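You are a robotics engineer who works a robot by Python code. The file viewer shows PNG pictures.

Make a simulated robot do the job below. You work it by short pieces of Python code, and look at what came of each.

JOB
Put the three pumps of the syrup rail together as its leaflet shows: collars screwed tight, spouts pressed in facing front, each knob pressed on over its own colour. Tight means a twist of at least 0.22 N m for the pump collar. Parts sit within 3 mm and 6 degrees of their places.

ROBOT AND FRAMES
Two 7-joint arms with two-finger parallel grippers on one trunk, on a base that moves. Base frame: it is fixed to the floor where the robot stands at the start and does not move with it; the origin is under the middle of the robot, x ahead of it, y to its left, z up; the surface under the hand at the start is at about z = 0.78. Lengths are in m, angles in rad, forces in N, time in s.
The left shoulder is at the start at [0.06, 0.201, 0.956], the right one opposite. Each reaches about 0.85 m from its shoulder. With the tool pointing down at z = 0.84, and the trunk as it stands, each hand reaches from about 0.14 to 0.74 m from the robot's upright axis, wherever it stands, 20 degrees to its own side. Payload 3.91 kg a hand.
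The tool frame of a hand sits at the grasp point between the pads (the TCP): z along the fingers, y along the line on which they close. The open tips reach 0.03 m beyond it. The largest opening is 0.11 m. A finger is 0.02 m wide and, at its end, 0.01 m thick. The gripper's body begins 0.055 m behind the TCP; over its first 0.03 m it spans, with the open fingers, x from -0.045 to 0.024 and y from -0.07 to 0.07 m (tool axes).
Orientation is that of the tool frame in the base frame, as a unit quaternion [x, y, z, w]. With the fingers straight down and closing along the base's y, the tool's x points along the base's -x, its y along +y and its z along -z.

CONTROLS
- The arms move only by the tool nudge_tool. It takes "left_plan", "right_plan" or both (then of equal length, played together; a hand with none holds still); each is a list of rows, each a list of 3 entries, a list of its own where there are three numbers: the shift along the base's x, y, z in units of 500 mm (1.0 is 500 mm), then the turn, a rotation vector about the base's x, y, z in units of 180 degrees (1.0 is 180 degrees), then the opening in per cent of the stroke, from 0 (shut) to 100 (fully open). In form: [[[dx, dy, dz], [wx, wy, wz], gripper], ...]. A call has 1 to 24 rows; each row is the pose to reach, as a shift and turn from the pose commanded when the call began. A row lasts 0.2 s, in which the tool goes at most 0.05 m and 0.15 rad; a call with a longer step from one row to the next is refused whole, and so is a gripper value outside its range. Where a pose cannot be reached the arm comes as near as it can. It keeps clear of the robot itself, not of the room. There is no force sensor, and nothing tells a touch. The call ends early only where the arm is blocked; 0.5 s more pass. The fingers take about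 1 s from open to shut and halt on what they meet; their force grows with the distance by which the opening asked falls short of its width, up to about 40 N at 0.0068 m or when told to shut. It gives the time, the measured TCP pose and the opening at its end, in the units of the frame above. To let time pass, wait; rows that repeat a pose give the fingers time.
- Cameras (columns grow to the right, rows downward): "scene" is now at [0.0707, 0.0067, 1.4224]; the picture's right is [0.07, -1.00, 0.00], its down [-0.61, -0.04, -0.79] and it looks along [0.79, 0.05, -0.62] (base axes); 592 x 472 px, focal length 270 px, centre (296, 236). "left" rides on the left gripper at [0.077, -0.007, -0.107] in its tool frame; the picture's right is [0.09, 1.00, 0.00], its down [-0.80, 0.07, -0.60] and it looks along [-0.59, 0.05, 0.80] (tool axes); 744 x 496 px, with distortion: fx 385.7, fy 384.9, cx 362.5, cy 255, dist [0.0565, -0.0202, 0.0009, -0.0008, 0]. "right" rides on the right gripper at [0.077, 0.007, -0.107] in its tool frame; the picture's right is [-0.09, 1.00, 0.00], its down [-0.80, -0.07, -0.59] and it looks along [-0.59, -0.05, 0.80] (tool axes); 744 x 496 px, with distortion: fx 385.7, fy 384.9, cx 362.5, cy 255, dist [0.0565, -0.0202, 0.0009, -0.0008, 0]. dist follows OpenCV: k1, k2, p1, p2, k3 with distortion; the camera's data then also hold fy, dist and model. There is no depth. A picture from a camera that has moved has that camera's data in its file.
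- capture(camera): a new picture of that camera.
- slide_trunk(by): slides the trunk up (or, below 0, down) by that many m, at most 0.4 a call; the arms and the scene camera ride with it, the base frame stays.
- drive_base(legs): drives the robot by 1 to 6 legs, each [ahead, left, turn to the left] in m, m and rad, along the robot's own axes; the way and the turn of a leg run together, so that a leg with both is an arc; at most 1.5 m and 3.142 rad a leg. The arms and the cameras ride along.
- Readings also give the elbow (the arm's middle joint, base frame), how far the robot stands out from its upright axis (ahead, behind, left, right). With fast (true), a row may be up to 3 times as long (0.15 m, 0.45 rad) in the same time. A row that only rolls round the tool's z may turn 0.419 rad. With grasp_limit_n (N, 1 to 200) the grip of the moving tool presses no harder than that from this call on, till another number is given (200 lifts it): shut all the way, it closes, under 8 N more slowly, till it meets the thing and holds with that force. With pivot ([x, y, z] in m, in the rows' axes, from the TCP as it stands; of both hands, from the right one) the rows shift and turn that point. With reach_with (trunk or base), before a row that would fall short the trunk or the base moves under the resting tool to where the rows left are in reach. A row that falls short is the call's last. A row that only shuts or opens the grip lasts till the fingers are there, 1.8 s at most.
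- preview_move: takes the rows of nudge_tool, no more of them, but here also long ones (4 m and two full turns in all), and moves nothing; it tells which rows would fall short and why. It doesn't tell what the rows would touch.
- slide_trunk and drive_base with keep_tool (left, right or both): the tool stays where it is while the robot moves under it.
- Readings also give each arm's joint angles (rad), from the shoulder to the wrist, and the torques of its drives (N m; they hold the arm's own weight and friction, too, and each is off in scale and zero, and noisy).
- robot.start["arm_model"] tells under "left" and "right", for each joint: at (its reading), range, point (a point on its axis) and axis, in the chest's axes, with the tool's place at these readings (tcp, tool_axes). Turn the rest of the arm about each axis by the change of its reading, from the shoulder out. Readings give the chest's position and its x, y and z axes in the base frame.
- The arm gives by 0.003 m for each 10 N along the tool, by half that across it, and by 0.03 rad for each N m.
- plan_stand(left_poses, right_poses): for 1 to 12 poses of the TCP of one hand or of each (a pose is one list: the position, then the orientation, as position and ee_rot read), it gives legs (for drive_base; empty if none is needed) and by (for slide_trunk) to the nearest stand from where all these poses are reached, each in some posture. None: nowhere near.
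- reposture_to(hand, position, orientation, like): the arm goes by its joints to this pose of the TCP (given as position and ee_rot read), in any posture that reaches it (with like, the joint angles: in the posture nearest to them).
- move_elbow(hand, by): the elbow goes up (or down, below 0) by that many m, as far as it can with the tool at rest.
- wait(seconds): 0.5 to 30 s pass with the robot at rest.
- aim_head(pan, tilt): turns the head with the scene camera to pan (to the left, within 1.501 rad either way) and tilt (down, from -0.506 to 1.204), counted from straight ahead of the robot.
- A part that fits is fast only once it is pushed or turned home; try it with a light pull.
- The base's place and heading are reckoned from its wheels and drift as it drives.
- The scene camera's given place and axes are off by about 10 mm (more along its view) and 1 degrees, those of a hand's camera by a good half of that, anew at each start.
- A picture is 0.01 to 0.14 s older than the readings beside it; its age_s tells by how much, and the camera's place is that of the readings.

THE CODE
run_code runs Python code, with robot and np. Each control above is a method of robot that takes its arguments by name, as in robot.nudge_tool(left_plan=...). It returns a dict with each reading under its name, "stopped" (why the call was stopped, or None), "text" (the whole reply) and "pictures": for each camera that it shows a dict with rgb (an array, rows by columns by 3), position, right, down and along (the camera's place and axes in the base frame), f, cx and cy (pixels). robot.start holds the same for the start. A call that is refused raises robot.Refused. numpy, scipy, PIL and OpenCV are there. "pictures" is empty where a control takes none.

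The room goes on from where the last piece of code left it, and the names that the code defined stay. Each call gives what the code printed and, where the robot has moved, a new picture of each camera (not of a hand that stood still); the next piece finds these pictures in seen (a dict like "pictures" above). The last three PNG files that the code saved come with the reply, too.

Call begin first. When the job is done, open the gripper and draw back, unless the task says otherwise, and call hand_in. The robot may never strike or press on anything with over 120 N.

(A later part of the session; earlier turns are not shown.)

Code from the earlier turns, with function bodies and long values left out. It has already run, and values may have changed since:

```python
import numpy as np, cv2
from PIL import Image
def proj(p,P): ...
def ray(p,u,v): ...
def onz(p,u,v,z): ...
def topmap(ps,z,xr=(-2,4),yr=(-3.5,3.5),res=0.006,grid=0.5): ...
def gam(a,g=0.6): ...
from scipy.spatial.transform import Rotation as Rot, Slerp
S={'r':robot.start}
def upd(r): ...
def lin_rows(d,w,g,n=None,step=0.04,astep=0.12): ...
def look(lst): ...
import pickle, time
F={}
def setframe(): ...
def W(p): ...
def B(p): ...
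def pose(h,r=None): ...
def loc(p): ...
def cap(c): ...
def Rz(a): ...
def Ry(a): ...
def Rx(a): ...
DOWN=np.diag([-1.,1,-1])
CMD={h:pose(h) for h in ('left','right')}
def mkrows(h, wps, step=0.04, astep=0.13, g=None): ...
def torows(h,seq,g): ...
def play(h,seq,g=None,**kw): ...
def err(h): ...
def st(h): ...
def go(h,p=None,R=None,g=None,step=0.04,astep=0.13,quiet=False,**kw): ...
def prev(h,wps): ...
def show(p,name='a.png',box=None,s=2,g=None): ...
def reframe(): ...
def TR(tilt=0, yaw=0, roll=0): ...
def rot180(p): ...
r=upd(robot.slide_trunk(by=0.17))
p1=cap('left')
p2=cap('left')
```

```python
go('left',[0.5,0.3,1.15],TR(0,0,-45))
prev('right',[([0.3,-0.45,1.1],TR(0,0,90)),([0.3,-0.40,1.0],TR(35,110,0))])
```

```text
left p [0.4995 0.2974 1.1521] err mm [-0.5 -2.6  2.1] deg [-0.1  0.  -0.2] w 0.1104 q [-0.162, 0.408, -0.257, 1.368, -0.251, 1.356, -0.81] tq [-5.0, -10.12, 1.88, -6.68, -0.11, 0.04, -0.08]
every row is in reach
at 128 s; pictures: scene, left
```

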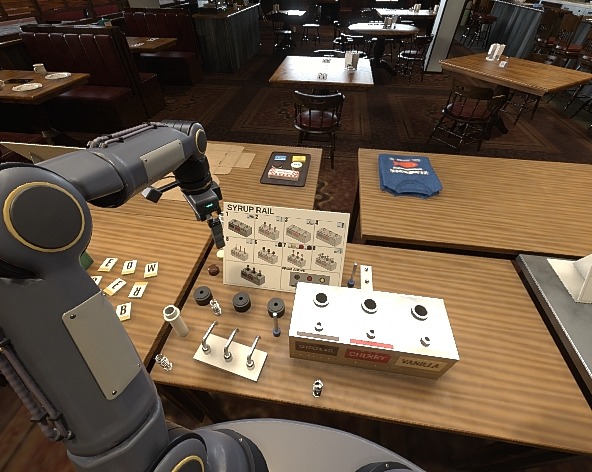

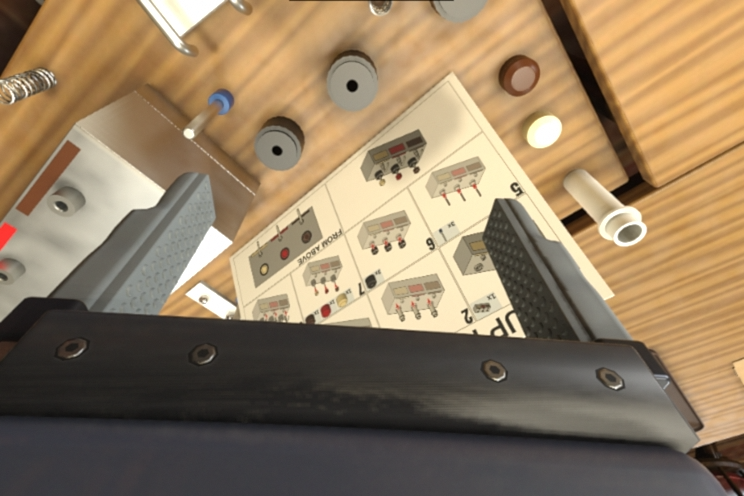

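```python
go('right',[0.3,-0.45,1.1],TR(0,0,90))
go('right',[0.28,-0.42,0.97],TR(40,110,0))
pr=cap('right'); show(rot180(pr),'a.png',s=2,g=0.7)
```

```text
right p [ 0.2997 -0.4491  1.1025] err mm [-0.3  0.9  2.5] deg [ 0.   0.3 -0.1] w 0.1099 q [-0.237, -0.03, -0.848, 1.85, -0.344, 1.131, -2.063] tq [-3.14, -2.22, 2.21, -4.21, -0.08, 0.11, 0.04]
right p [ 0.2771 -0.4207  0.9705] err mm [-2.9 -0.7  0.5] deg [ 0.1  0.1 -0.1] w 0.1099 q [0.471, 0.553, -0.579, 1.686, 0.262, 1.386, -3.018] tq [-5.21, -11.24, -0.45, -2.56, 0.08, 0.8, 0.06]
at 133 s; pictures: scene, right, a.png
```

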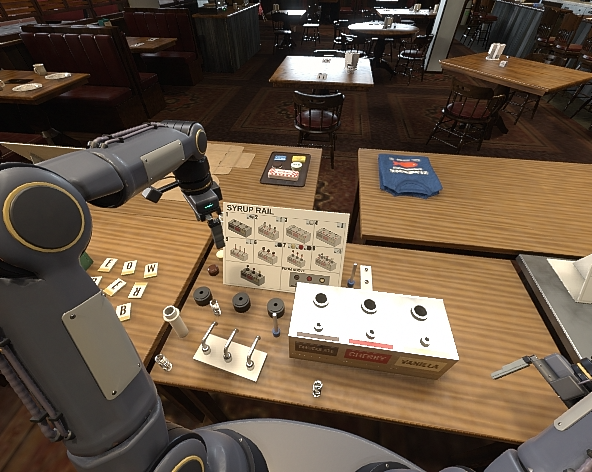

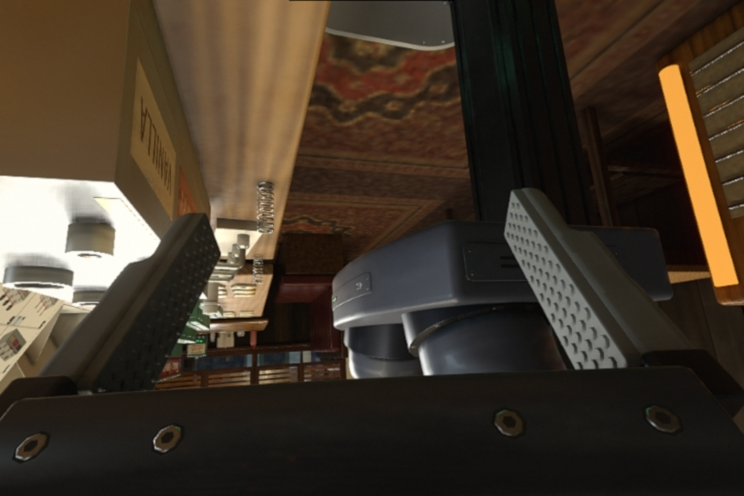

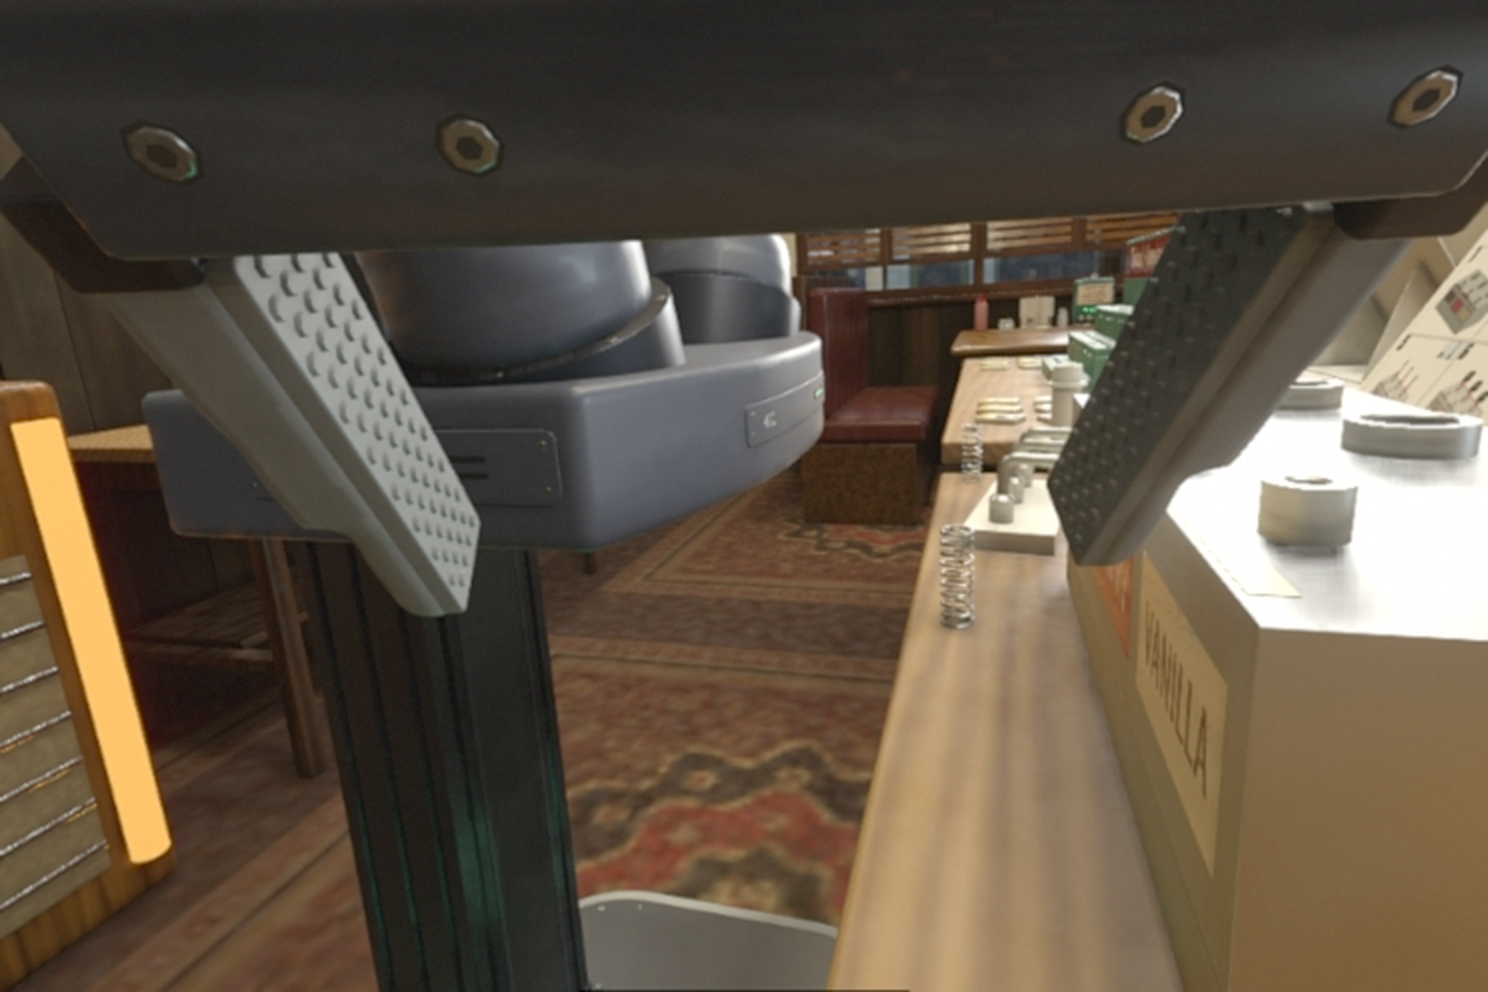

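```python
def tri(obs):
    A=np.zeros((3,3)); b=np.zeros(3)
    for p,u,v in obs:
        d=ray(p,u,v); M=np.eye(3)-np.outer(d,d); A+=M; b+=M@p['position']
    X=np.linalg.solve(A,b)
    res=[np.round(proj(p,X)[0]-[u,v],1).tolist() for p,u,v in obs]
    return X,res
p3=cap('left')
print('top left',tri([(p1,511,94),(p3,613,297)]))
print('bot left',tri([(p1,275,9),(p3,452,71)]))
print('bot right',tri([(p2,288,235),(p3,230,258)]))
print('collar mid',tri([(p1,203.5,112),(p3,352,86)]))
print('collar r',tri([(p2,191.5,66),(p3,279,150)]))
print('piston top',tri([(p2,55,100),(p3,189,134)]))
print('barrel top',tri([(p2,563,110),(p1,494,275)]))
print('rail corner',tri([(p2,233,129),(p3,260,182)]))
go('right',[0.3,-0.45,1.1],TR(0,0,90))
go('right',[0.35,-0.35,1.12],TR(0,0,30))
```

```text
top left (array([0.7332, 0.3645, 1.0231]), [[0.6, 7.5], [2.6, -3.2]])
bot left (array([0.5811, 0.3649, 0.7651]), [[0.5, 1.8], [0.8, -1.2]])
bot right (array([ 0.587 , -0.0574,  0.761 ]), [[0.2, -0.5], [-0.5, 0.3]])
collar mid (array([0.5113, 0.2727, 0.8022]), [[0.8, 2.3], [1.0, -1.9]])
collar r (array([0.5094, 0.1539, 0.8014]), [[0.1, -0.3], [-0.3, 0.1]])
piston top (array([0.4308, 0.1355, 0.8837]), [[-0.3, 1.1], [0.8, -0.4]])
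barrel top (array([0.8169, 0.1717, 0.9063]), [[-3.7, -0.8], [2.6, 1.0]])
rail corner (array([0.5294, 0.0838, 0.7639]), [[0.0, -0.0], [-0.1, 0.0]])
right p [ 0.2989 -0.4505  1.1004] err mm [-1.1 -0.5  0.4] deg [-0.2  0.3  0.2] w 0.1099 q [0.099, -0.019, -0.525, 1.855, -0.33, 1.114, -2.08] tq [-1.83, -4.28, 1.67, -4.59, 0.03, 0.0, -0.05]
right p [ 0.3467 -0.3489  1.1222] err mm [-3.3  1.1  2.2] deg [-0.  -0.   0.2] w 0.1099 q [-0.059, -0.003, -0.307, 1.892, -0.368, 1.189, -0.648] tq [-3.14, -4.09, 2.14, -4.67, -0.09, 0.09, 0.04]
at 137 s; pictures: scene, right
```

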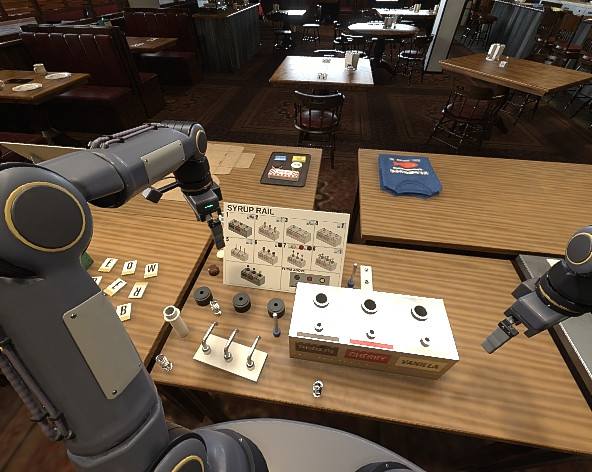

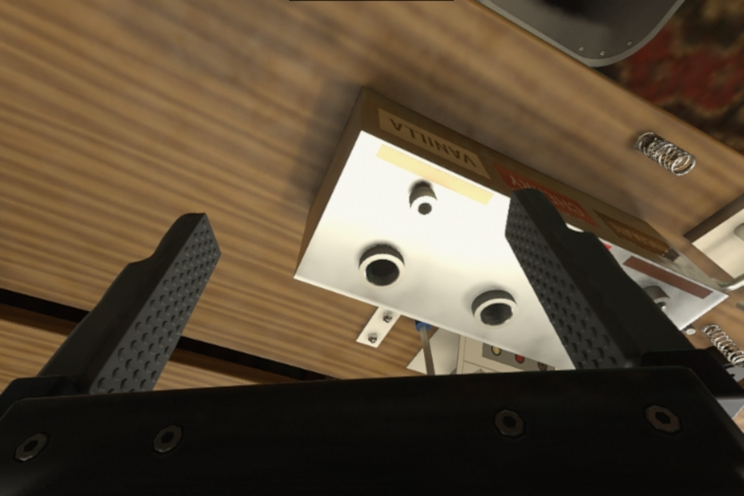

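```python
AM=robot.start['arm_model']
def fk(h,q):
    m=AM[h]; R=np.eye(3); t=np.zeros(3)
    for i in range(7):
        a=np.array(m['axis'][i]); a/=np.linalg.norm(a); c=np.array(m['point'][i])
        Ri=Rot.from_rotvec(a*(q[i]-m['at'][i])).as_matrix()
        t=R@(c-Ri@c)+t; R=R@Ri
    return R@np.array(m['tcp'])+t, R@np.array(m['tool_axes']).T
def chest(r=None):
    r=r or S['r']; return W(r['chest position']), F['R'].T@np.array(r['chest axes']).T
for h in ('left','right'):
    p,R=fk(h,S['r'][h+'_joint angles']); c,Rc=chest(); print(c+Rc@p,pose(h)[0])
def shot(h):
    r=robot.capture(camera=h); p=loc(r['pictures'][h])
    rr=r if h+'_position' in r else S['r']
    p['tp'],p['tR']=pose(h,rr); p['cmd']=CMD[h]; p['h']=h; p['q']=rr[h+'_joint angles']
    return p
r=robot.capture(camera='left'); print(r.keys())
def lookpose(C,az,el,d,roll,off=20):
    R=Rz(az)@Ry(-(90-el))@Rz(roll)@Ry(off)@DOWN
    v=Rz(az)@np.array([np.cos(np.radians(el)),0,-np.sin(np.radians(el))])
    cam=np.asarray(C)-d*v
    return cam-R@np.array([0.077,0,-0.107]),R
C=[0.65,0.15,0.88]
L=[(-30,50,0.36,0),(-40,45,0.34,-25),(-15,40,0.32,25),(0,38,0.33,0),(0,45,0.30,-35),(15,50,0.33,0),(20,55,0.36,30),(0,65,0.35,60),(0,70,0.36,0),(0,65,0.35,-60),(0,55,0.45,-90),(0,50,0.45,0),(0,52,0.28,0)]
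for l in L:
    p,R=lookpose(C,*l); print(l,p.round(3),R[:,2].round(2))
prev('left',[lookpose(C,*l) for l in L[:6]])
```

```text
[0.4973 0.2977 1.1532] [0.5006 0.2972 1.1521]
[ 0.3447 -0.3482  1.1222] [ 0.3467 -0.3489  1.1222]
dict_keys(['stopped', 'text', 'taken', 'pictures'])
(-30, 50, 0.36, 0) [0.544 0.211 1.082] [ 0.3  -0.17 -0.94]
(-40, 45, 0.34, -25) [0.542 0.221 1.054] [ 0.43 -0.18 -0.88]
(-15, 40, 0.32, 25) [0.531 0.197 1.029] [ 0.47 -0.27 -0.84]
(0, 38, 0.33, 0) [0.512 0.15  1.033] [ 0.53  0.   -0.85]
(0, 45, 0.3, -35) [0.548 0.129 1.023] [ 0.47  0.2  -0.86]
(15, 50, 0.33, 0) [0.55  0.123 1.059] [ 0.33  0.09 -0.94]
(20, 55, 0.36, 30) [0.542 0.13  1.089] [ 0.34 -0.06 -0.94]
(0, 65, 0.35, 60) [0.572 0.181 1.09 ] [ 0.24 -0.3  -0.92]
(0, 70, 0.36, 0) [0.604 0.15  1.111] [-0.  0. -1.]
(0, 65, 0.35, -60) [0.572 0.119 1.09 ] [ 0.24  0.3  -0.92]
(0, 55, 0.45, -90) [0.465 0.114 1.145] [ 0.54  0.34 -0.77]
(0, 50, 0.45, 0) [0.47  0.15  1.151] [ 0.34  0.   -0.94]
(0, 52, 0.28, 0) [0.584 0.15  1.023] [ 0.31  0.   -0.95]
every row is in reach
at 137 s; pictures: scene
```

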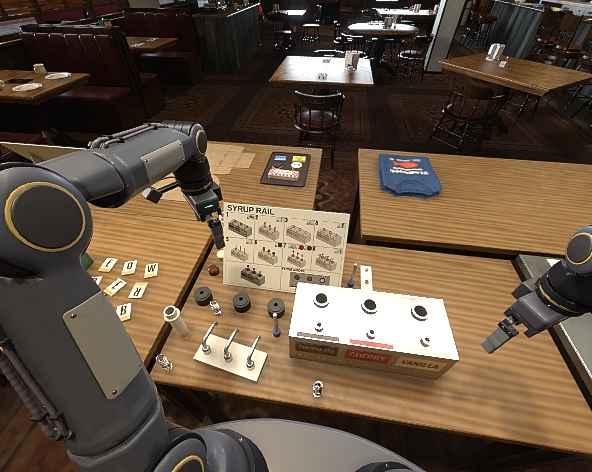

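```python
VL=[]
for l in L:
    p,R=lookpose(C,*l); go('left',p,R,step=0.035,astep=0.12)
    VL.append(shot('left'))
def sheet(vs,name,cols=4,s=0.55,box=None):
    ims=[Image.fromarray(v['rgb'] if isinstance(v,dict) else v) for v in vs]
    if box: ims=[i.crop(box) for i in ims]
    w,h=int(ims[0].width*s),int(ims[0].height*s); rows=(len(ims)+cols-1)//cols
    o=Image.new('RGB',(w*cols,h*rows))
    for i,im in enumerate(ims): o.paste(im.resize((w,h),Image.LANCZOS),(w*(i%cols),h*(i//cols)))
    o.save(name)
sheet(VL,'a.png',box=(0,0,744,350))
```

```text
left p [0.5438 0.2093 1.083 ] err mm [-0.2 -1.9  1.4] deg [-0. -0.  0.] w 0.1104 q [-0.195, 0.459, -0.22, 1.621, -0.099, 0.768, -0.504] tq [-4.12, -11.24, 2.09, -6.29, 0.15, -0.39, -0.04]
left p [0.5428 0.2192 1.0546] err mm [ 0.4 -1.3  1. ] deg [-0.1  0.2 -0.2] w 0.1104 q [-0.03, 0.433, -0.073, 1.78, -0.197, 0.483, -1.035] tq [-4.22, -10.59, 2.66, -6.17, 0.17, -0.49, -0.03]
left p [0.5319 0.197  1.0299] err mm [ 0.8 -0.5  0.9] deg [ 0.3  0.  -0.1] w 0.1104 q [-0.14, 0.463, -0.236, 1.876, 0.279, 0.339, -0.267] tq [-4.37, -10.31, 1.9, -5.14, 0.06, -0.53, -0.05]
left p [0.5115 0.1487 1.0341] err mm [-0.5 -1.3  0.9] deg [ 0.1 -0.2 -0.1] w 0.1104 q [-0.874, 0.62, -0.822, 1.99, 0.024, 0.195, 0.143] tq [-4.08, -8.32, -0.45, -5.17, -0.04, -0.6, -0.02]
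left p [0.548  0.1286 1.0242] err mm [-0.3 -0.9  1.1] deg [ 0.   0.1 -0.2] w 0.1104 q [-0.913, 0.84, -0.831, 1.761, -0.209, 0.421, -0.066] tq [-4.78, -11.45, -1.67, -5.28, -0.25, -0.42, -0.02]
left p [0.5503 0.1233 1.0602] err mm [-0.1 -0.   1.6] deg [-0.2 -0.  -0.5] w 0.1104 q [-0.89, 0.794, -0.88, 1.613, 0.136, 0.702, 0.365] tq [-4.65, -10.47, -1.13, -6.03, -0.11, -0.52, -0.05]
left p [0.5419 0.1281 1.0896] err mm [-0.2 -1.6  0.9] deg [ 0.2 -0.3 -0.4] w 0.1104 q [-0.911, 0.702, -0.955, 1.639, 0.335, 0.745, 0.717] tq [-4.9, -9.78, -1.16, -6.35, 0.13, -0.54, 0.05]
left p [0.5731 0.1819 1.0899] err mm [1.2 1.  0.1] deg [-0.1 -0.2 -0.2] w 0.1104 q [-0.548, 0.679, -0.813, 1.452, 0.559, 0.979, 0.586] tq [-5.45, -11.61, -0.63, -6.85, 0.23, -0.07, 0.02]
left p [0.6042 0.1499 1.1113] err mm [ 0.4 -0.1  0. ] deg [ 0.1  0.  -0.6] w 0.1104 q [-0.517, 0.916, -0.707, 0.955, 0.194, 1.421, -0.005] tq [-6.01, -14.91, -0.71, -6.93, -0.07, -0.06, 0.02]
left p [0.5712 0.1177 1.0909] err mm [-0.7 -1.4  1.1] deg [-0.   0.3 -0.3] w 0.1104 q [-0.794, 0.84, -0.691, 1.347, -0.23, 1.033, -0.611] tq [-4.53, -12.12, -1.13, -7.25, -0.33, -0.1, -0.01]
left p [0.4649 0.1142 1.1457] err mm [0.2 0.  1. ] deg [ 0.1 -0.1 -0.1] w 0.1104 q [-1.316, 0.522, -0.892, 1.901, -0.721, 0.806, -0.548] tq [-2.59, -5.81, -0.08, -6.86, -0.5, 0.01, -0.07]
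left p [0.4703 0.1502 1.1519] err mm [0.6 0.2 1.4] deg [-0.3  0.  -0.2] w 0.1104 q [-1.162, 0.398, -1.025, 1.791, -0.082, 0.848, 0.209] tq [-2.84, -3.99, 0.32, -7.33, 0.02, -0.34, -0.05]
left p [0.5801 0.1509 1.0234] err mm [-3.8  0.9  0.7] deg [ 0.  -0.   0.1] w 0.1104 q [-0.646, 0.817, -0.728, 1.536, 0.202, 0.658, -0.028] tq [-4.98, -12.66, -0.97, -6.26, -0.08, -0.48, 0.0]
at 161 s; pictures: scene, left, a.png
```

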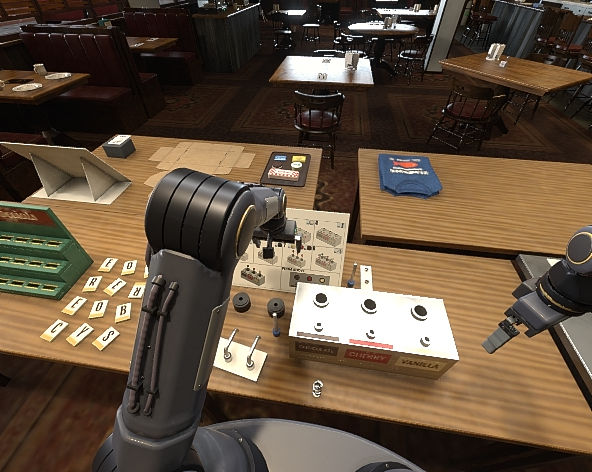

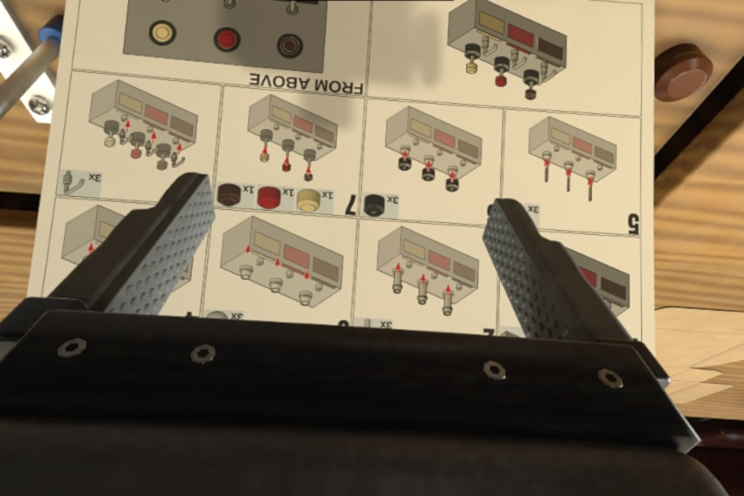

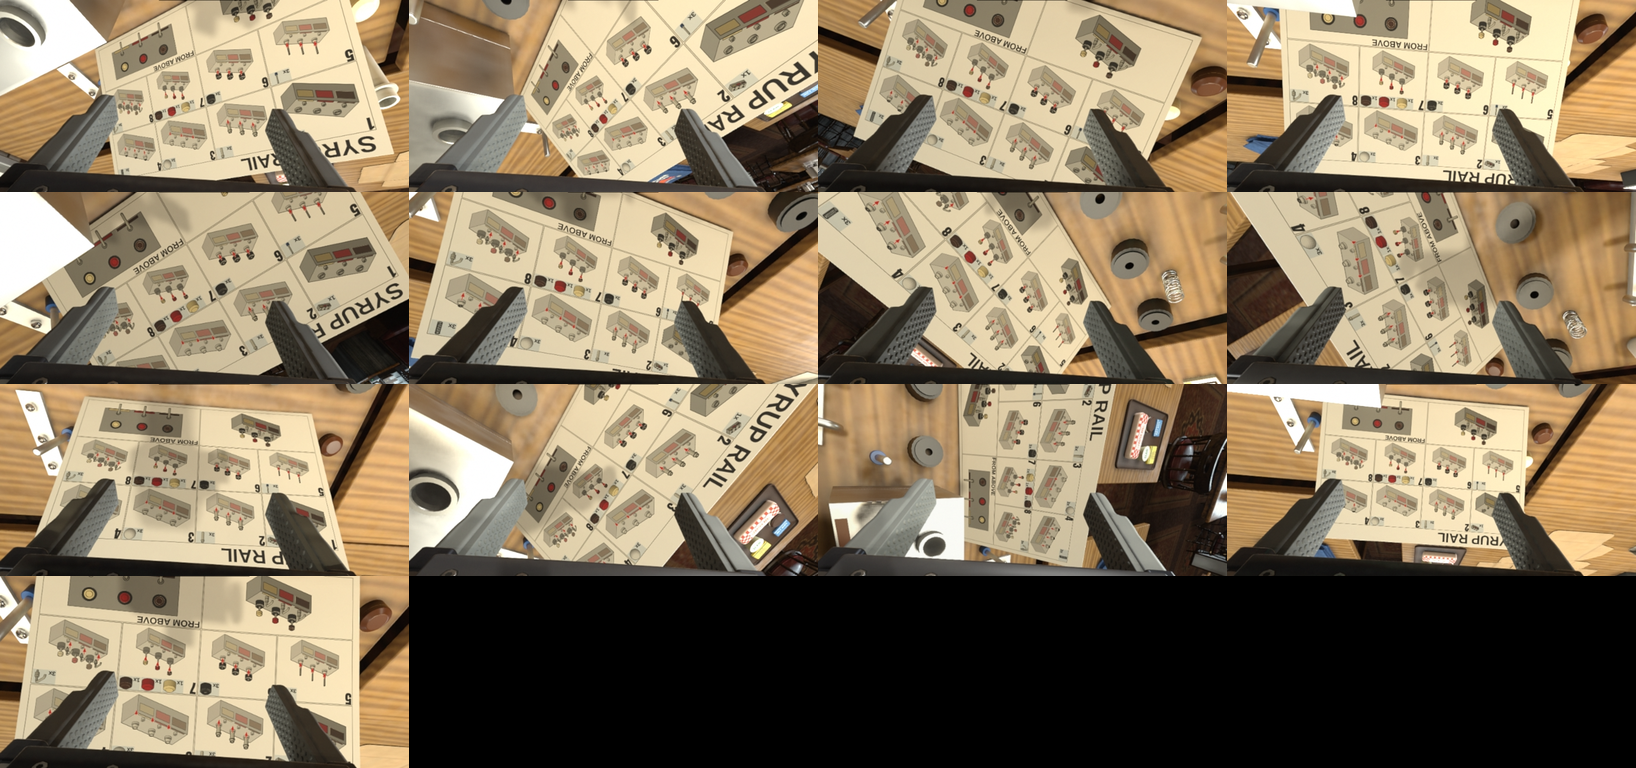

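```python
go('left',[0.45,0.3,1.12],TR(0)); go('left',[0.35,0.48,1.12],TR(0))
LR=[(45,48,0.45,0),(40,45,0.36,25),(30,42,0.34,-20),(15,40,0.36,0),(15,50,0.33,35),(20,58,0.38,0),(20,60,0.38,-45),(25,55,0.42,60),(10,45,0.45,0),(30,50,0.30,0)]
C2=[0.65,0.12,0.88]
for l in LR:
    p,R=lookpose(C2,*l); print(l,p.round(3),R[:,2].round(2))
prev('right',[lookpose(C2,*l) for l in LR[:5]])
```

```text
left p [0.449  0.2981 1.1219] err mm [-1.  -1.9  1.9] deg [ 0.3 -0.2 -0.3] w 0.1104 q [-0.632, 0.387, -0.894, 1.634, -0.049, 1.176, -0.197] tq [-3.89, -6.26, 0.59, -6.51, -0.02, -0.07, 0.03]
left p [0.3477 0.4793 1.1194] err mm [-2.3 -0.7 -0.6] deg [-0.1 -0.2 -0.3] w 0.1104 q [-0.312, 0.18, -1.035, 1.648, -0.119, 1.171, -0.668] tq [-3.32, -4.59, 0.71, -6.68, -0.11, 0.03, 0.05]
(45, 48, 0.45, 0) [ 0.516 -0.014  1.144] [ 0.26  0.26 -0.93]
(40, 45, 0.36, 25) [0.532 0.04  1.068] [ 0.43  0.18 -0.88]
(30, 42, 0.34, -20) [0.538 0.041 1.048] [ 0.36  0.34 -0.87]
(15, 40, 0.36, 0) [0.5   0.08  1.057] [ 0.48  0.13 -0.87]
(15, 50, 0.33, 35) [0.54  0.112 1.054] [ 0.43 -0.09 -0.9 ]
(20, 58, 0.38, 0) [0.552 0.084 1.114] [ 0.2   0.07 -0.98]
(20, 60, 0.38, -45) [0.56  0.06  1.112] [ 0.16  0.32 -0.93]
(25, 55, 0.42, 60) [0.498 0.083 1.13 ] [ 0.49 -0.1  -0.87]
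(10, 45, 0.45, 0) [0.45  0.085 1.134] [ 0.42  0.07 -0.91]
(30, 50, 0.3, 0) [0.577 0.078 1.036] [ 0.3   0.17 -0.94]
every row is in reach
at 165 s; pictures: scene, left
```

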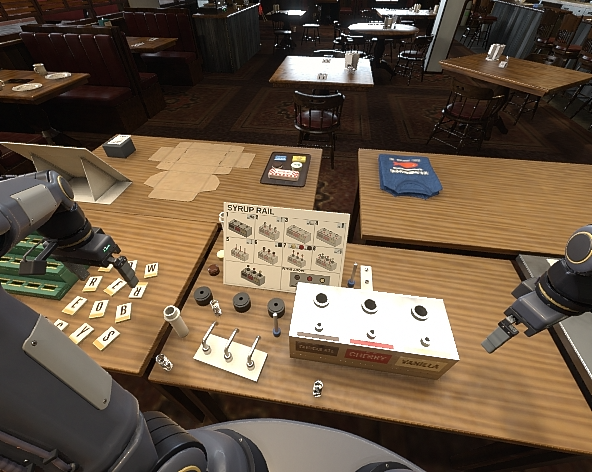

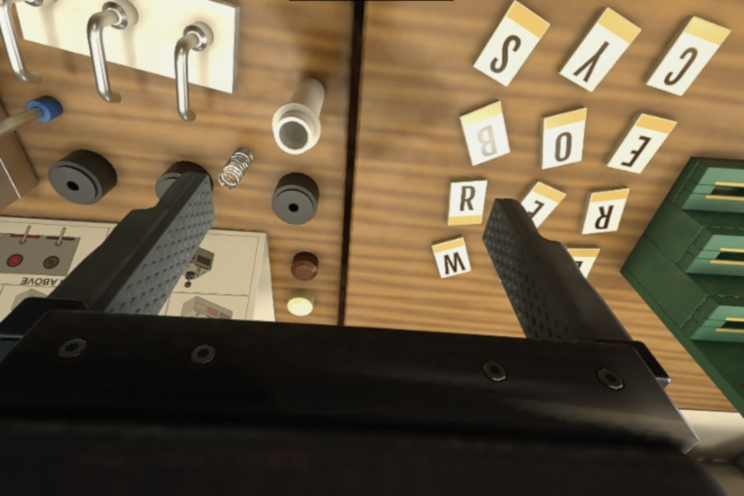

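```python
PL1=shot('left')
VR=[]
for l in LR:
    p,R=lookpose(C2,*l); go('right',p,R,step=0.035,astep=0.12)
    VR.append(shot('right'))
go('right',[0.45,-0.1,1.1],TR(5,20)); PR1=shot('right')
go('right',[0.35,-0.35,1.12],TR(0,0,30))
sheet(VR+[PR1],'a.png',box=(0,0,744,400))
pickle.dump((VL,VR),open('cal.pkl','wb'))
```

```text
right p [ 0.5142 -0.0126  1.1469] err mm [-1.7  1.5  2.8] deg [-0.1  0.  -0.1] w 0.1099 q [-0.435, 0.513, 0.024, 1.527, -0.244, 0.904, -0.244] tq [-5.91, -10.16, 2.29, -4.88, 0.09, -0.42, -0.04]
right p [0.5284 0.0405 1.0687] err mm [-3.1  0.1  0.9] deg [0.1 0.3 0.1] w 0.1099 q [-0.611, 0.689, -0.091, 1.63, -0.553, 0.576, -0.176] tq [-5.57, -11.33, 1.61, -4.48, -0.09, -0.62, -0.01]
right p [0.537  0.0419 1.0485] err mm [-1.4  0.4  0.9] deg [ 0.   0.5 -0. ] w 0.1099 q [-0.508, 0.716, -0.091, 1.627, -0.161, 0.464, 0.293] tq [-6.76, -11.15, 2.15, -4.71, 0.1, -0.53, -0.02]
right p [0.4987 0.0807 1.0597] err mm [-1.   1.   2.5] deg [ 0.1  0.4 -0.1] w 0.1099 q [-0.99, 0.78, -0.443, 1.674, -0.332, 0.485, 0.632] tq [-4.84, -10.21, 0.19, -4.95, -0.11, -0.47, -0.03]
right p [0.5394 0.111  1.0562] err mm [-0.9 -0.9  1.8] deg [-0.   0.1  0.2] w 0.1099 q [-0.897, 0.984, -0.305, 1.285, -0.471, 0.885, 0.147] tq [-6.4, -13.42, -0.14, -5.1, -0.19, -0.13, 0.03]
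right p [0.5523 0.0858 1.1165] err mm [-0.1  1.3  2.9] deg [-0.   0.3  0.3] w 0.1099 q [-0.726, 0.902, -0.227, 1.084, -0.175, 1.161, 0.267] tq [-7.61, -13.08, 0.35, -5.15, -0.1, -0.25, -0.01]
right p [0.5576 0.0596 1.1129] err mm [-2.7 -0.9  1.1] deg [-0.   0.2  0.2] w 0.1099 q [-0.625, 0.806, -0.258, 1.218, 0.112, 1.002, 0.742] tq [-7.25, -12.16, 1.19, -5.0, 0.21, -0.41, -0.03]
right p [0.4953 0.0826 1.132 ] err mm [-2.5 -0.6  1.6] deg [0.1 0.2 0.2] w 0.1099 q [-0.935, 0.74, -0.208, 1.459, -0.651, 0.981, -0.321] tq [-5.12, -11.24, 0.59, -5.45, -0.26, -0.05, 0.0]
right p [0.449  0.0862 1.1353] err mm [-0.9  1.5  1.5] deg [0.  0.4 0.2] w 0.1099 q [-1.082, 0.621, -0.391, 1.623, -0.346, 0.824, 0.744] tq [-4.18, -9.11, 0.43, -5.28, -0.12, -0.27, -0.05]
right p [0.5766 0.0771 1.0391] err mm [-0.7 -0.9  3.5] deg [-0.2  0.2  0.2] w 0.1099 q [-0.597, 0.937, -0.134, 1.265, -0.257, 0.778, 0.113] tq [-7.8, -14.06, 0.93, -4.73, -0.05, -0.53, 0.02]
right p [ 0.4499 -0.0998  1.1013] err mm [-0.1  0.2  1.3] deg [-0.1  0.1  0. ] w 0.1099 q [-0.557, 0.429, -0.232, 1.73, -0.271, 1.042, 0.124] tq [-5.81, -7.52, 1.49, -4.86, -0.06, 0.05, 0.04]
right p [ 0.3487 -0.35    1.1205] err mm [-1.3  0.   0.5] deg [ 0.  -0.  -0.1] w 0.1099 q [-0.175, 0.005, -0.433, 1.885, -0.363, 1.182, -0.653] tq [-3.42, -4.17, 2.14, -4.34, -0.05, 0.12, 0.03]
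at 190 s; pictures: scene, a.png
```

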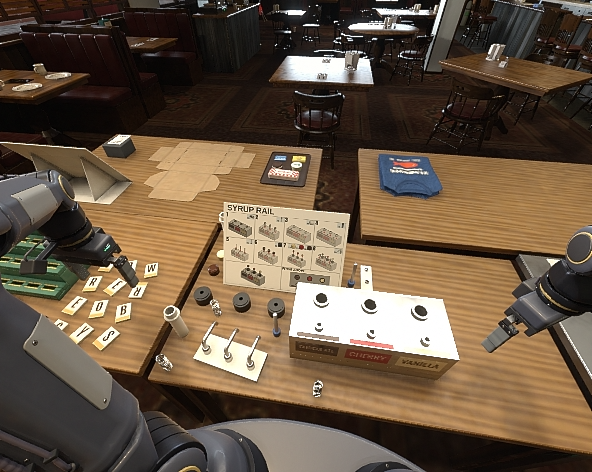

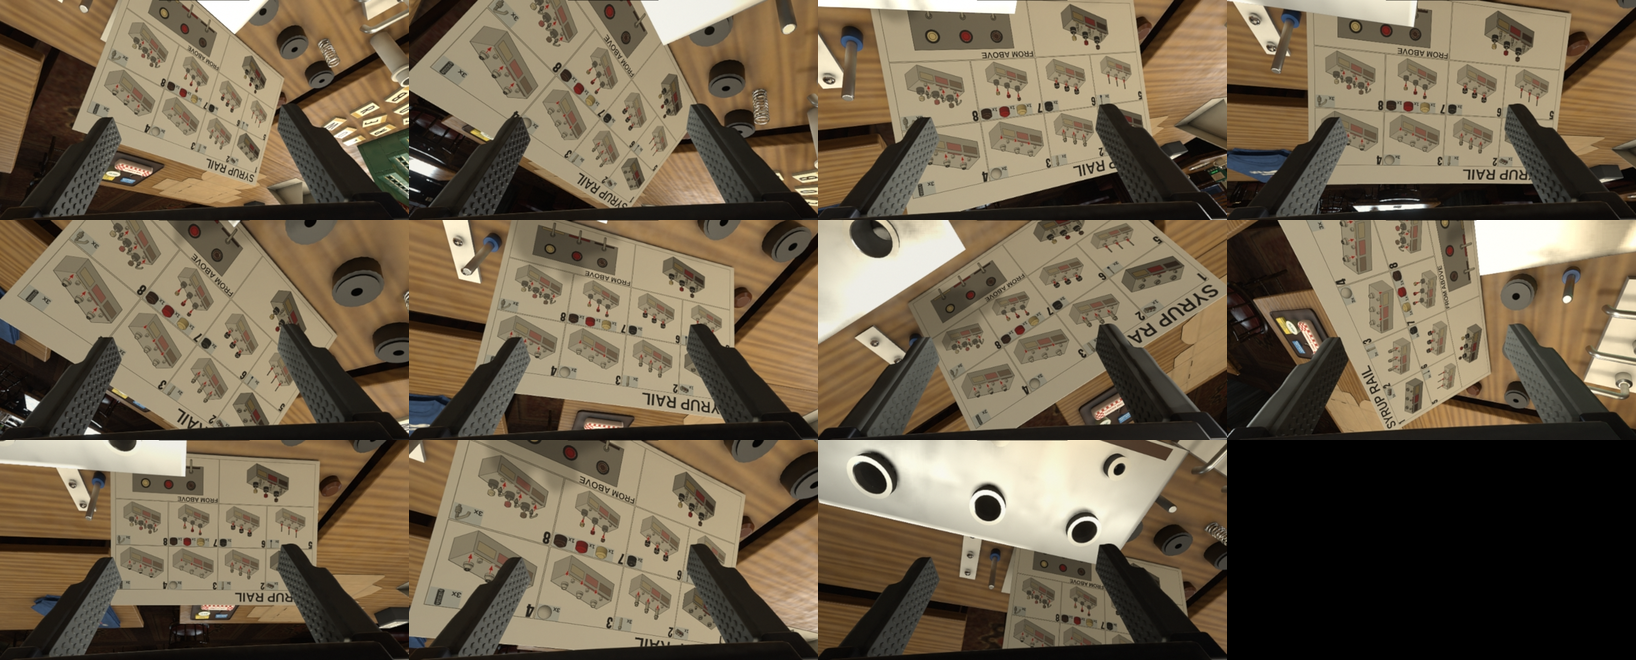

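```python
from scipy.optimize import least_squares
def camR(p):
    M=np.stack([p['right'],p['down'],p['along']],1); U,_,Vt=np.linalg.svd(M); return U@Vt
NOM={}
for h,V in (('left',VL),('right',VR)):
    ts=np.array([v['tR'].T@(v['position']-v['tp']) for v in V]); Rs=Rot.from_matrix([v['tR'].T@camR(v) for v in V])
    NOM[h]=(ts.mean(0),Rs.mean().as_matrix()); print(h,ts.mean(0),ts.std(0),np.degrees((Rs*Rs.mean().inv()).as_rotvec()).std(0))
def tcp_of(v):
    t,Rm=NOM[v['h']]; R=camR(v)@Rm.T; return v['position']-R@t,R
def withpose(v,pos,Rc):
    q=dict(v); q['position']=np.asarray(pos); q['right'],q['down'],q['along']=Rc[:,0],Rc[:,1],Rc[:,2]; return q
MASK={}
m=np.full((496,744),255,np.uint8); cv2.fillPoly(m,[np.array([(0,292),(45,290),(125,203),(150,200),(180,166),(215,168),(222,225),(168,308),(515,330),(476,240),(492,192),(522,194),(545,230),(568,238),(640,335),(744,400),(744,496),(0,496)])],0); m[:4]=0; MASK['left']=m
m=np.full((496,744),255,np.uint8); cv2.fillPoly(m,[np.array([(0,372),(38,368),(122,258),(148,250),(180,206),(212,207),(228,255),(163,384),(568,363),(498,240),(508,183),(545,183),(572,222),(600,228),(680,345),(744,360),(744,496),(0,496)])],0); m[:4]=0; MASK['right']=m
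# leaflet plane: origin bottom-left, u to the right (-y), v up the sheet
LO=np.array([0.583,0.365,0.763]); LRm=np.stack([[0,-1,0],[0.5,0,0.866],np.cross([0,-1,0],[0.5,0,0.866])],1)
RES=0.0005; NU,NV=840,600
def rect(v,LO,LRm):
    U,Vv=np.meshgrid(np.arange(NU)*RES,(NV-1-np.arange(NV))*RES)
    P=LO+U[...,None]*LRm[:,0]+Vv[...,None]*LRm[:,1]
    uv,z=proj(v,P); uv=uv.astype(np.float32)
    g=cv2.cvtColor(v['rgb'],cv2.COLOR_RGB2GRAY).astype(np.float32)
    im=cv2.remap(g,uv[...,0],uv[...,1],cv2.INTER_CUBIC)
    mk=cv2.remap(MASK[v['h']],uv[...,0],uv[...,1],cv2.INTER_NEAREST)*(z>0)
    return im,mk>0
def hp(im):
    l=np.log(np.maximum(im,5)); return cv2.GaussianBlur(l,(0,0),1.0)-cv2.GaussianBlur(l,(0,0),6)
ref=VL[11]
T,Tm=rect(ref,LO,LRm)
sheet([np.stack([np.clip(rect(v,LO,LRm)[0],0,255).astype(np.uint8)]*3,-1) for v in [VL[11],VL[8],VL[3],VR[8],VR[3],VR[0]]],'a.png',cols=3,s=0.6)
```

```text
left [ 0.0779 -0.0072 -0.1066] [0.0007 0.0005 0.0007] [0.0748 0.0697 0.097 ]
right [ 0.0778  0.0063 -0.1069] [0.0006 0.001  0.001 ] [0.1006 0.0955 0.0767]
at 190 s; pictures: a.png
```

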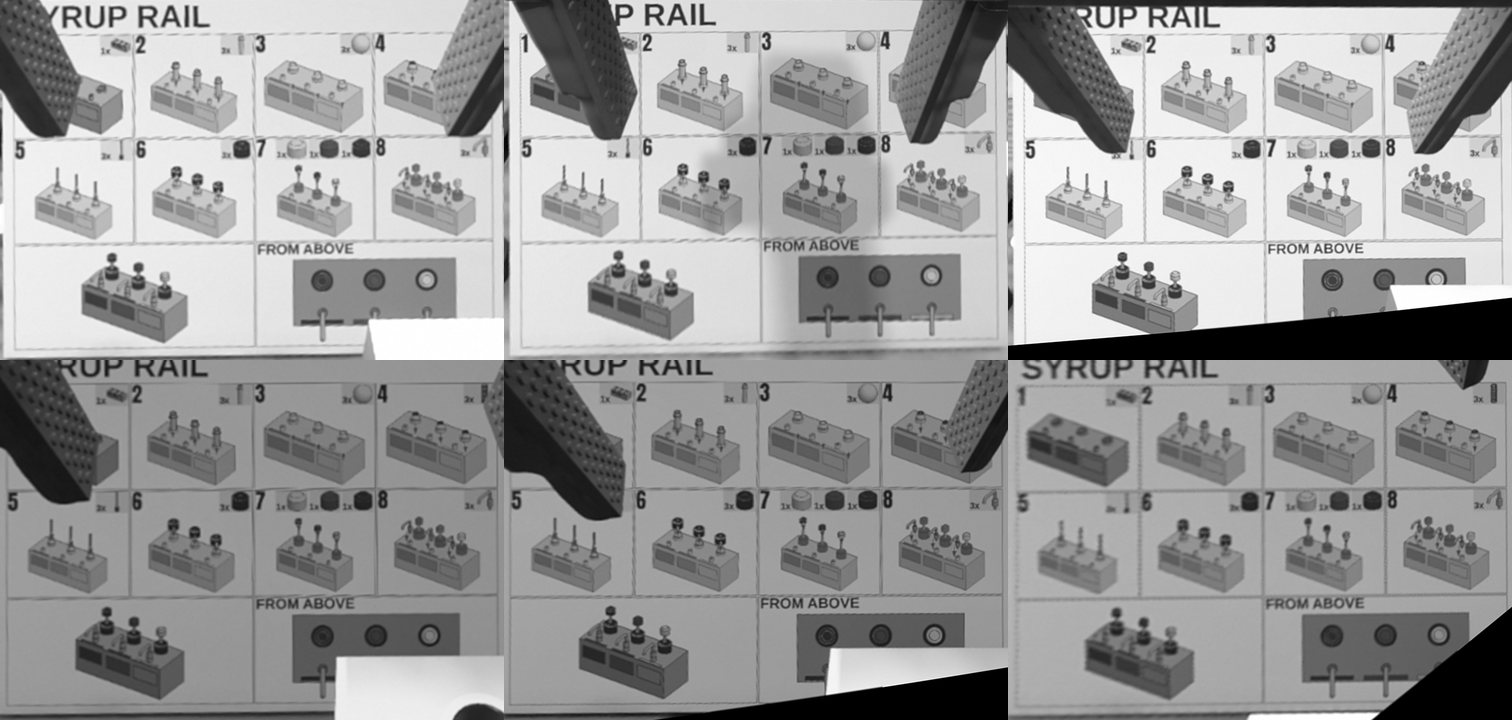

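```python
Th=hp(T); HW=18
Tme=cv2.erode(Tm.astype(np.uint8),np.ones((2*HW+9,2*HW+9),np.uint8)); Tme[:HW+5]=0;Tme[-HW-25:]=0;Tme[:,:HW+10]=0;Tme[:,-HW-25:]=0; Tme[500:,590:]=0
pts=cv2.goodFeaturesToTrack(cv2.GaussianBlur(Th,(0,0),1.5),140,0.02,20,mask=Tme,blockSize=11).reshape(-1,2).astype(int)
print(len(pts))
def match(v,LO,LRm,srch=30,Th=None,pts_=None,minc=0.75):
    im,mk=rect(v,LO,LRm); H=hp(im); out=[]
    pad=srch+HW+2
    Hp=cv2.copyMakeBorder(H,pad,pad,pad,pad,cv2.BORDER_CONSTANT,value=0); mp=cv2.copyMakeBorder(mk.astype(np.uint8),pad,pad,pad,pad,cv2.BORDER_CONSTANT,value=0)
    for i,(x,y) in enumerate(pts_):
        t=Th[y-HW:y+HW+1,x-HW:x+HW+1]
        w=Hp[y+pad-HW-srch:y+pad+HW+srch+1,x+pad-HW-srch:x+pad+HW+srch+1]
        c=cv2.matchTemplate(w,t,cv2.TM_CCOEFF_NORMED); j,k=np.unravel_index(c.argmax(),c.shape)
        if c[j,k]<minc or j in(0,2*srch) or k in(0,2*srch): continue
        dy=0.5*(c[j-1,k]-c[j+1,k])/(c[j-1,k]-2*c[j,k]+c[j+1,k]); dx=0.5*(c[j,k-1]-c[j,k+1])/(c[j,k-1]-2*c[j,k]+c[j,k+1])
        X=x+k-srch+dx; Y=y+j-srch+dy
        xi,yi=int(X)+pad,int(Y)+pad
        if mp[yi-HW:yi+HW+1,xi-HW:xi+HW+1].min()==0: continue
        P=LO+X*RES*LRm[:,0]+(NV-1-Y)*RES*LRm[:,1]
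        out.append((i,*proj(v,P)[0]))
    return np.array(out)
ALL=VL+VR
obs=[match(v,LO,LRm,30,Th,pts) for v in ALL]
print([len(o) for o in obs])
uv0=np.stack([pts[:,0]*RES,(NV-1-pts[:,1])*RES],1)
def rv(w): return Rot.from_rotvec(w).as_matrix()
from scipy.sparse import lil_matrix
def BA(obs,uv0,sp=0.0008,sr=0.002):
    n=len(ALL); m=len(uv0); TC=[tcp_of(v) for v in ALL]
    def unpack(x):
        he={'left':x[0:6],'right':x[6:12]}; pl=x[12:18]; d=x[18:18+6*n].reshape(n,6); uv=uv0+x[18+6*n:].reshape(m,2)
        return he,pl,d,uv
    def cams(x):
        he,pl,d,uv=unpack(x); out=[]
        for i,v in enumerate(ALL):
            t,Rm=NOM[v['h']]; e=he[v['h']]; tp,tR=TC[i]
            tR2=rv(d[i,3:])@tR
            out.append(withpose(v,tp+d[i,:3]+tR2@(t+e[:3]),tR2@rv(e[3:])@Rm))
        return out
    def f(x):
        he,pl,d,uv=unpack(x); Rl=rv(pl[3:])@LRm; P=LO+pl[:3]+uv@Rl[:,:2].T; res=[]
        for c,o in zip(cams(x),obs):
            e=(proj(c,P[o[:,0].astype(int)])[0]-o[:,1:])/0.25
            nr=np.linalg.norm(e,axis=1,keepdims=True)+1e-9
            res.append((e/nr*np.sqrt(4*np.log1p(nr**2/4))).ravel())
        res.append((d[:,:3]/sp).ravel()); res.append((d[:,3:]/sr).ravel()); res.append(x[18+6*n:]/0.02); res.append(x[:12]/0.02)
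        return np.concatenate(res)
    x0=np.zeros(18+6*n+2*m)
    r=least_squares(f,x0,x_scale=0.001,max_nfev=40)
    return r,unpack(r.x),cams(r.x)
t0=time.time(); r,(he,pl,d,uv),CC=BA(obs,uv0); print(time.time()-t0,r.cost,r.nfev)
Rl=rv(pl[3:])@LRm; P=LO+pl[:3]+uv@Rl[:,:2].T
print([round(float(np.median(np.linalg.norm(proj(c,P[o[:,0].astype(int)])[0]-o[:,1:],axis=1))),2) for c,o in zip(CC,obs)])
cov=np.linalg.inv(r.jac.T@r.jac); sd=np.sqrt(np.diag(cov))
for h,k in (('left',0),('right',6)): print(h,he[h][:3]*1000,np.degrees(he[h][3:]),'sd',sd[k:k+3]*1000,np.degrees(sd[k+3:k+6]))
print(np.hstack([d[:,:3]*1000,np.degrees(d[:,3:])]).round(2))
```

```text
139
[110, 104, 101, 114, 86, 100, 104, 100, 123, 106, 117, 139, 95, 135, 123, 112, 119, 105, 118, 120, 126, 128, 102]
20.558566331863403 557.140895358723 14
[0.06, 0.07, 0.08, 0.06, 0.06, 0.06, 0.07, 0.07, 0.06, 0.05, 0.07, 0.06, 0.08, 0.06, 0.08, 0.08, 0.09, 0.09, 0.06, 0.05, 0.07, 0.08, 0.1]
left [ 0.6646  4.1965 -0.4576] [ 0.034  -0.2687 -0.1   ] sd [0.5657 0.361  1.4146] [0.0503 0.0476 0.1072]
right [ 0.1866  2.6566 12.4109] [ 0.1798 -0.233  -0.252 ] sd [0.6336 0.4375 1.4648] [0.0553 0.0544 0.1097]
[[ 0.31  0.84 -0.55 -0.04  0.    0.01]
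 [-0.71 -0.81 -0.13 -0.1   0.01  0.  ]
 [-0.99 -0.68 -0.61 -0.04  0.08 -0.06]
 [ 0.73  0.49 -0.26  0.06 -0.01 -0.01]
 [ 0.17 -0.27  0.06 -0.01 -0.    0.04]
 [ 0.1  -0.26 -0.28 -0.02 -0.04  0.04]
 [-0.06  0.18 -0.37  0.06 -0.03 -0.02]
 [-0.04  0.04  0.67 -0.03 -0.01 -0.03]
 [-0.03  0.51  0.56 -0.02  0.02 -0.02]
 [ 0.31  0.76 -0.49  0.04  0.    0.02]
 [ 0.33 -0.57  0.75  0.02 -0.11 -0.01]
 [ 0.7  -0.82  0.39 -0.03  0.01 -0.06]
 [-0.38 -0.43  0.57  0.03 -0.03  0.01]
 [ 0.4   0.17  1.03  0.08 -0.06 -0.03]
 [-0.1   0.28 -0.5  -0.    0.03 -0.09]
 [-0.71  0.61 -1.69 -0.09 -0.02  0.1 ]
 [-0.42  0.29 -0.48 -0.02 -0.    0.04]
 [ 0.14  0.2   1.08 -0.01 -0.03  0.07]
 [ 0.4  -0.08 -0.18 -0.01 -0.04 -0.03]
 [-0.07 -0.73  0.11  0.07  0.12 -0.01]
 [-0.11 -0.06  0.3   0.    0.05  0.05]
 [ 0.04  0.27 -0.38  0.03 -0.01 -0.05]
 [ 0.    0.1   0.39  0.01 -0.   -0.03]]
at 190 s; pictures: none, as the robot has not moved
```

```python
HE={h:(NOM[h][0]+he[h][:3],rv(he[h][3:])@NOM[h][1]) for h in NOM}
def fix(v):
    tp,tR=tcp_of(v); t,Rm=HE[v['h']]; q=withpose(v,tp+tR@t,tR@Rm); q['tp'],q['tR']=tp,tR; return q
def toolcam(v):
    t,Rm=HE[v['h']]; return withpose(v,t,Rm)
def overlay(v,polys,box=None,s=3,g=None,rot=False):
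    a=v['rgb'] if g is None else gam(v['rgb'],g)
    if box is None: box=(0,0,a.shape[1],a.shape[0])
    box=tuple(int(b) for b in box)
    im=np.array(Image.fromarray(a).crop(box).resize((int((box[2]-box[0])*s),int((box[3]-box[1])*s)),Image.BICUBIC))
    cols=[(0,255,0),(255,0,255),(0,200,255),(255,255,0),(255,80,0)]
    for i,P in enumerate(polys):
        P=np.atleast_2d(P); uv=(proj(v,P)[0]-box[:2]+0.5)*s-0.5
        if len(P)==1: cv2.drawMarker(im,tuple(np.round(uv[0]).astype(int).tolist()),cols[i%5],cv2.MARKER_CROSS,12,1)
        else: cv2.polylines(im,[np.round(uv*16).astype(np.int32)],False,cols[i%5],1,cv2.LINE_AA,4)
    return np.ascontiguousarray(im[::-1,::-1]) if rot else im
def save(a,n): Image.fromarray(a).save(n)
def pads(w):
    return [np.array([[0.01,s*w/2,-0.03],[0.01,s*w/2,0.03],[-0.01,s*w/2,0.03],[-0.01,s*w/2,-0.03]]) for s in (1,-1)]
save(np.vstack([overlay(toolcam(VL[11]),pads(0.11),(100,150,620,340),3,0.7),overlay(toolcam(VR[3]),pads(0.11),(100,170,620,360),3,0.6)]),'a.png')
```

```text
at 190 s; pictures: a.png
```

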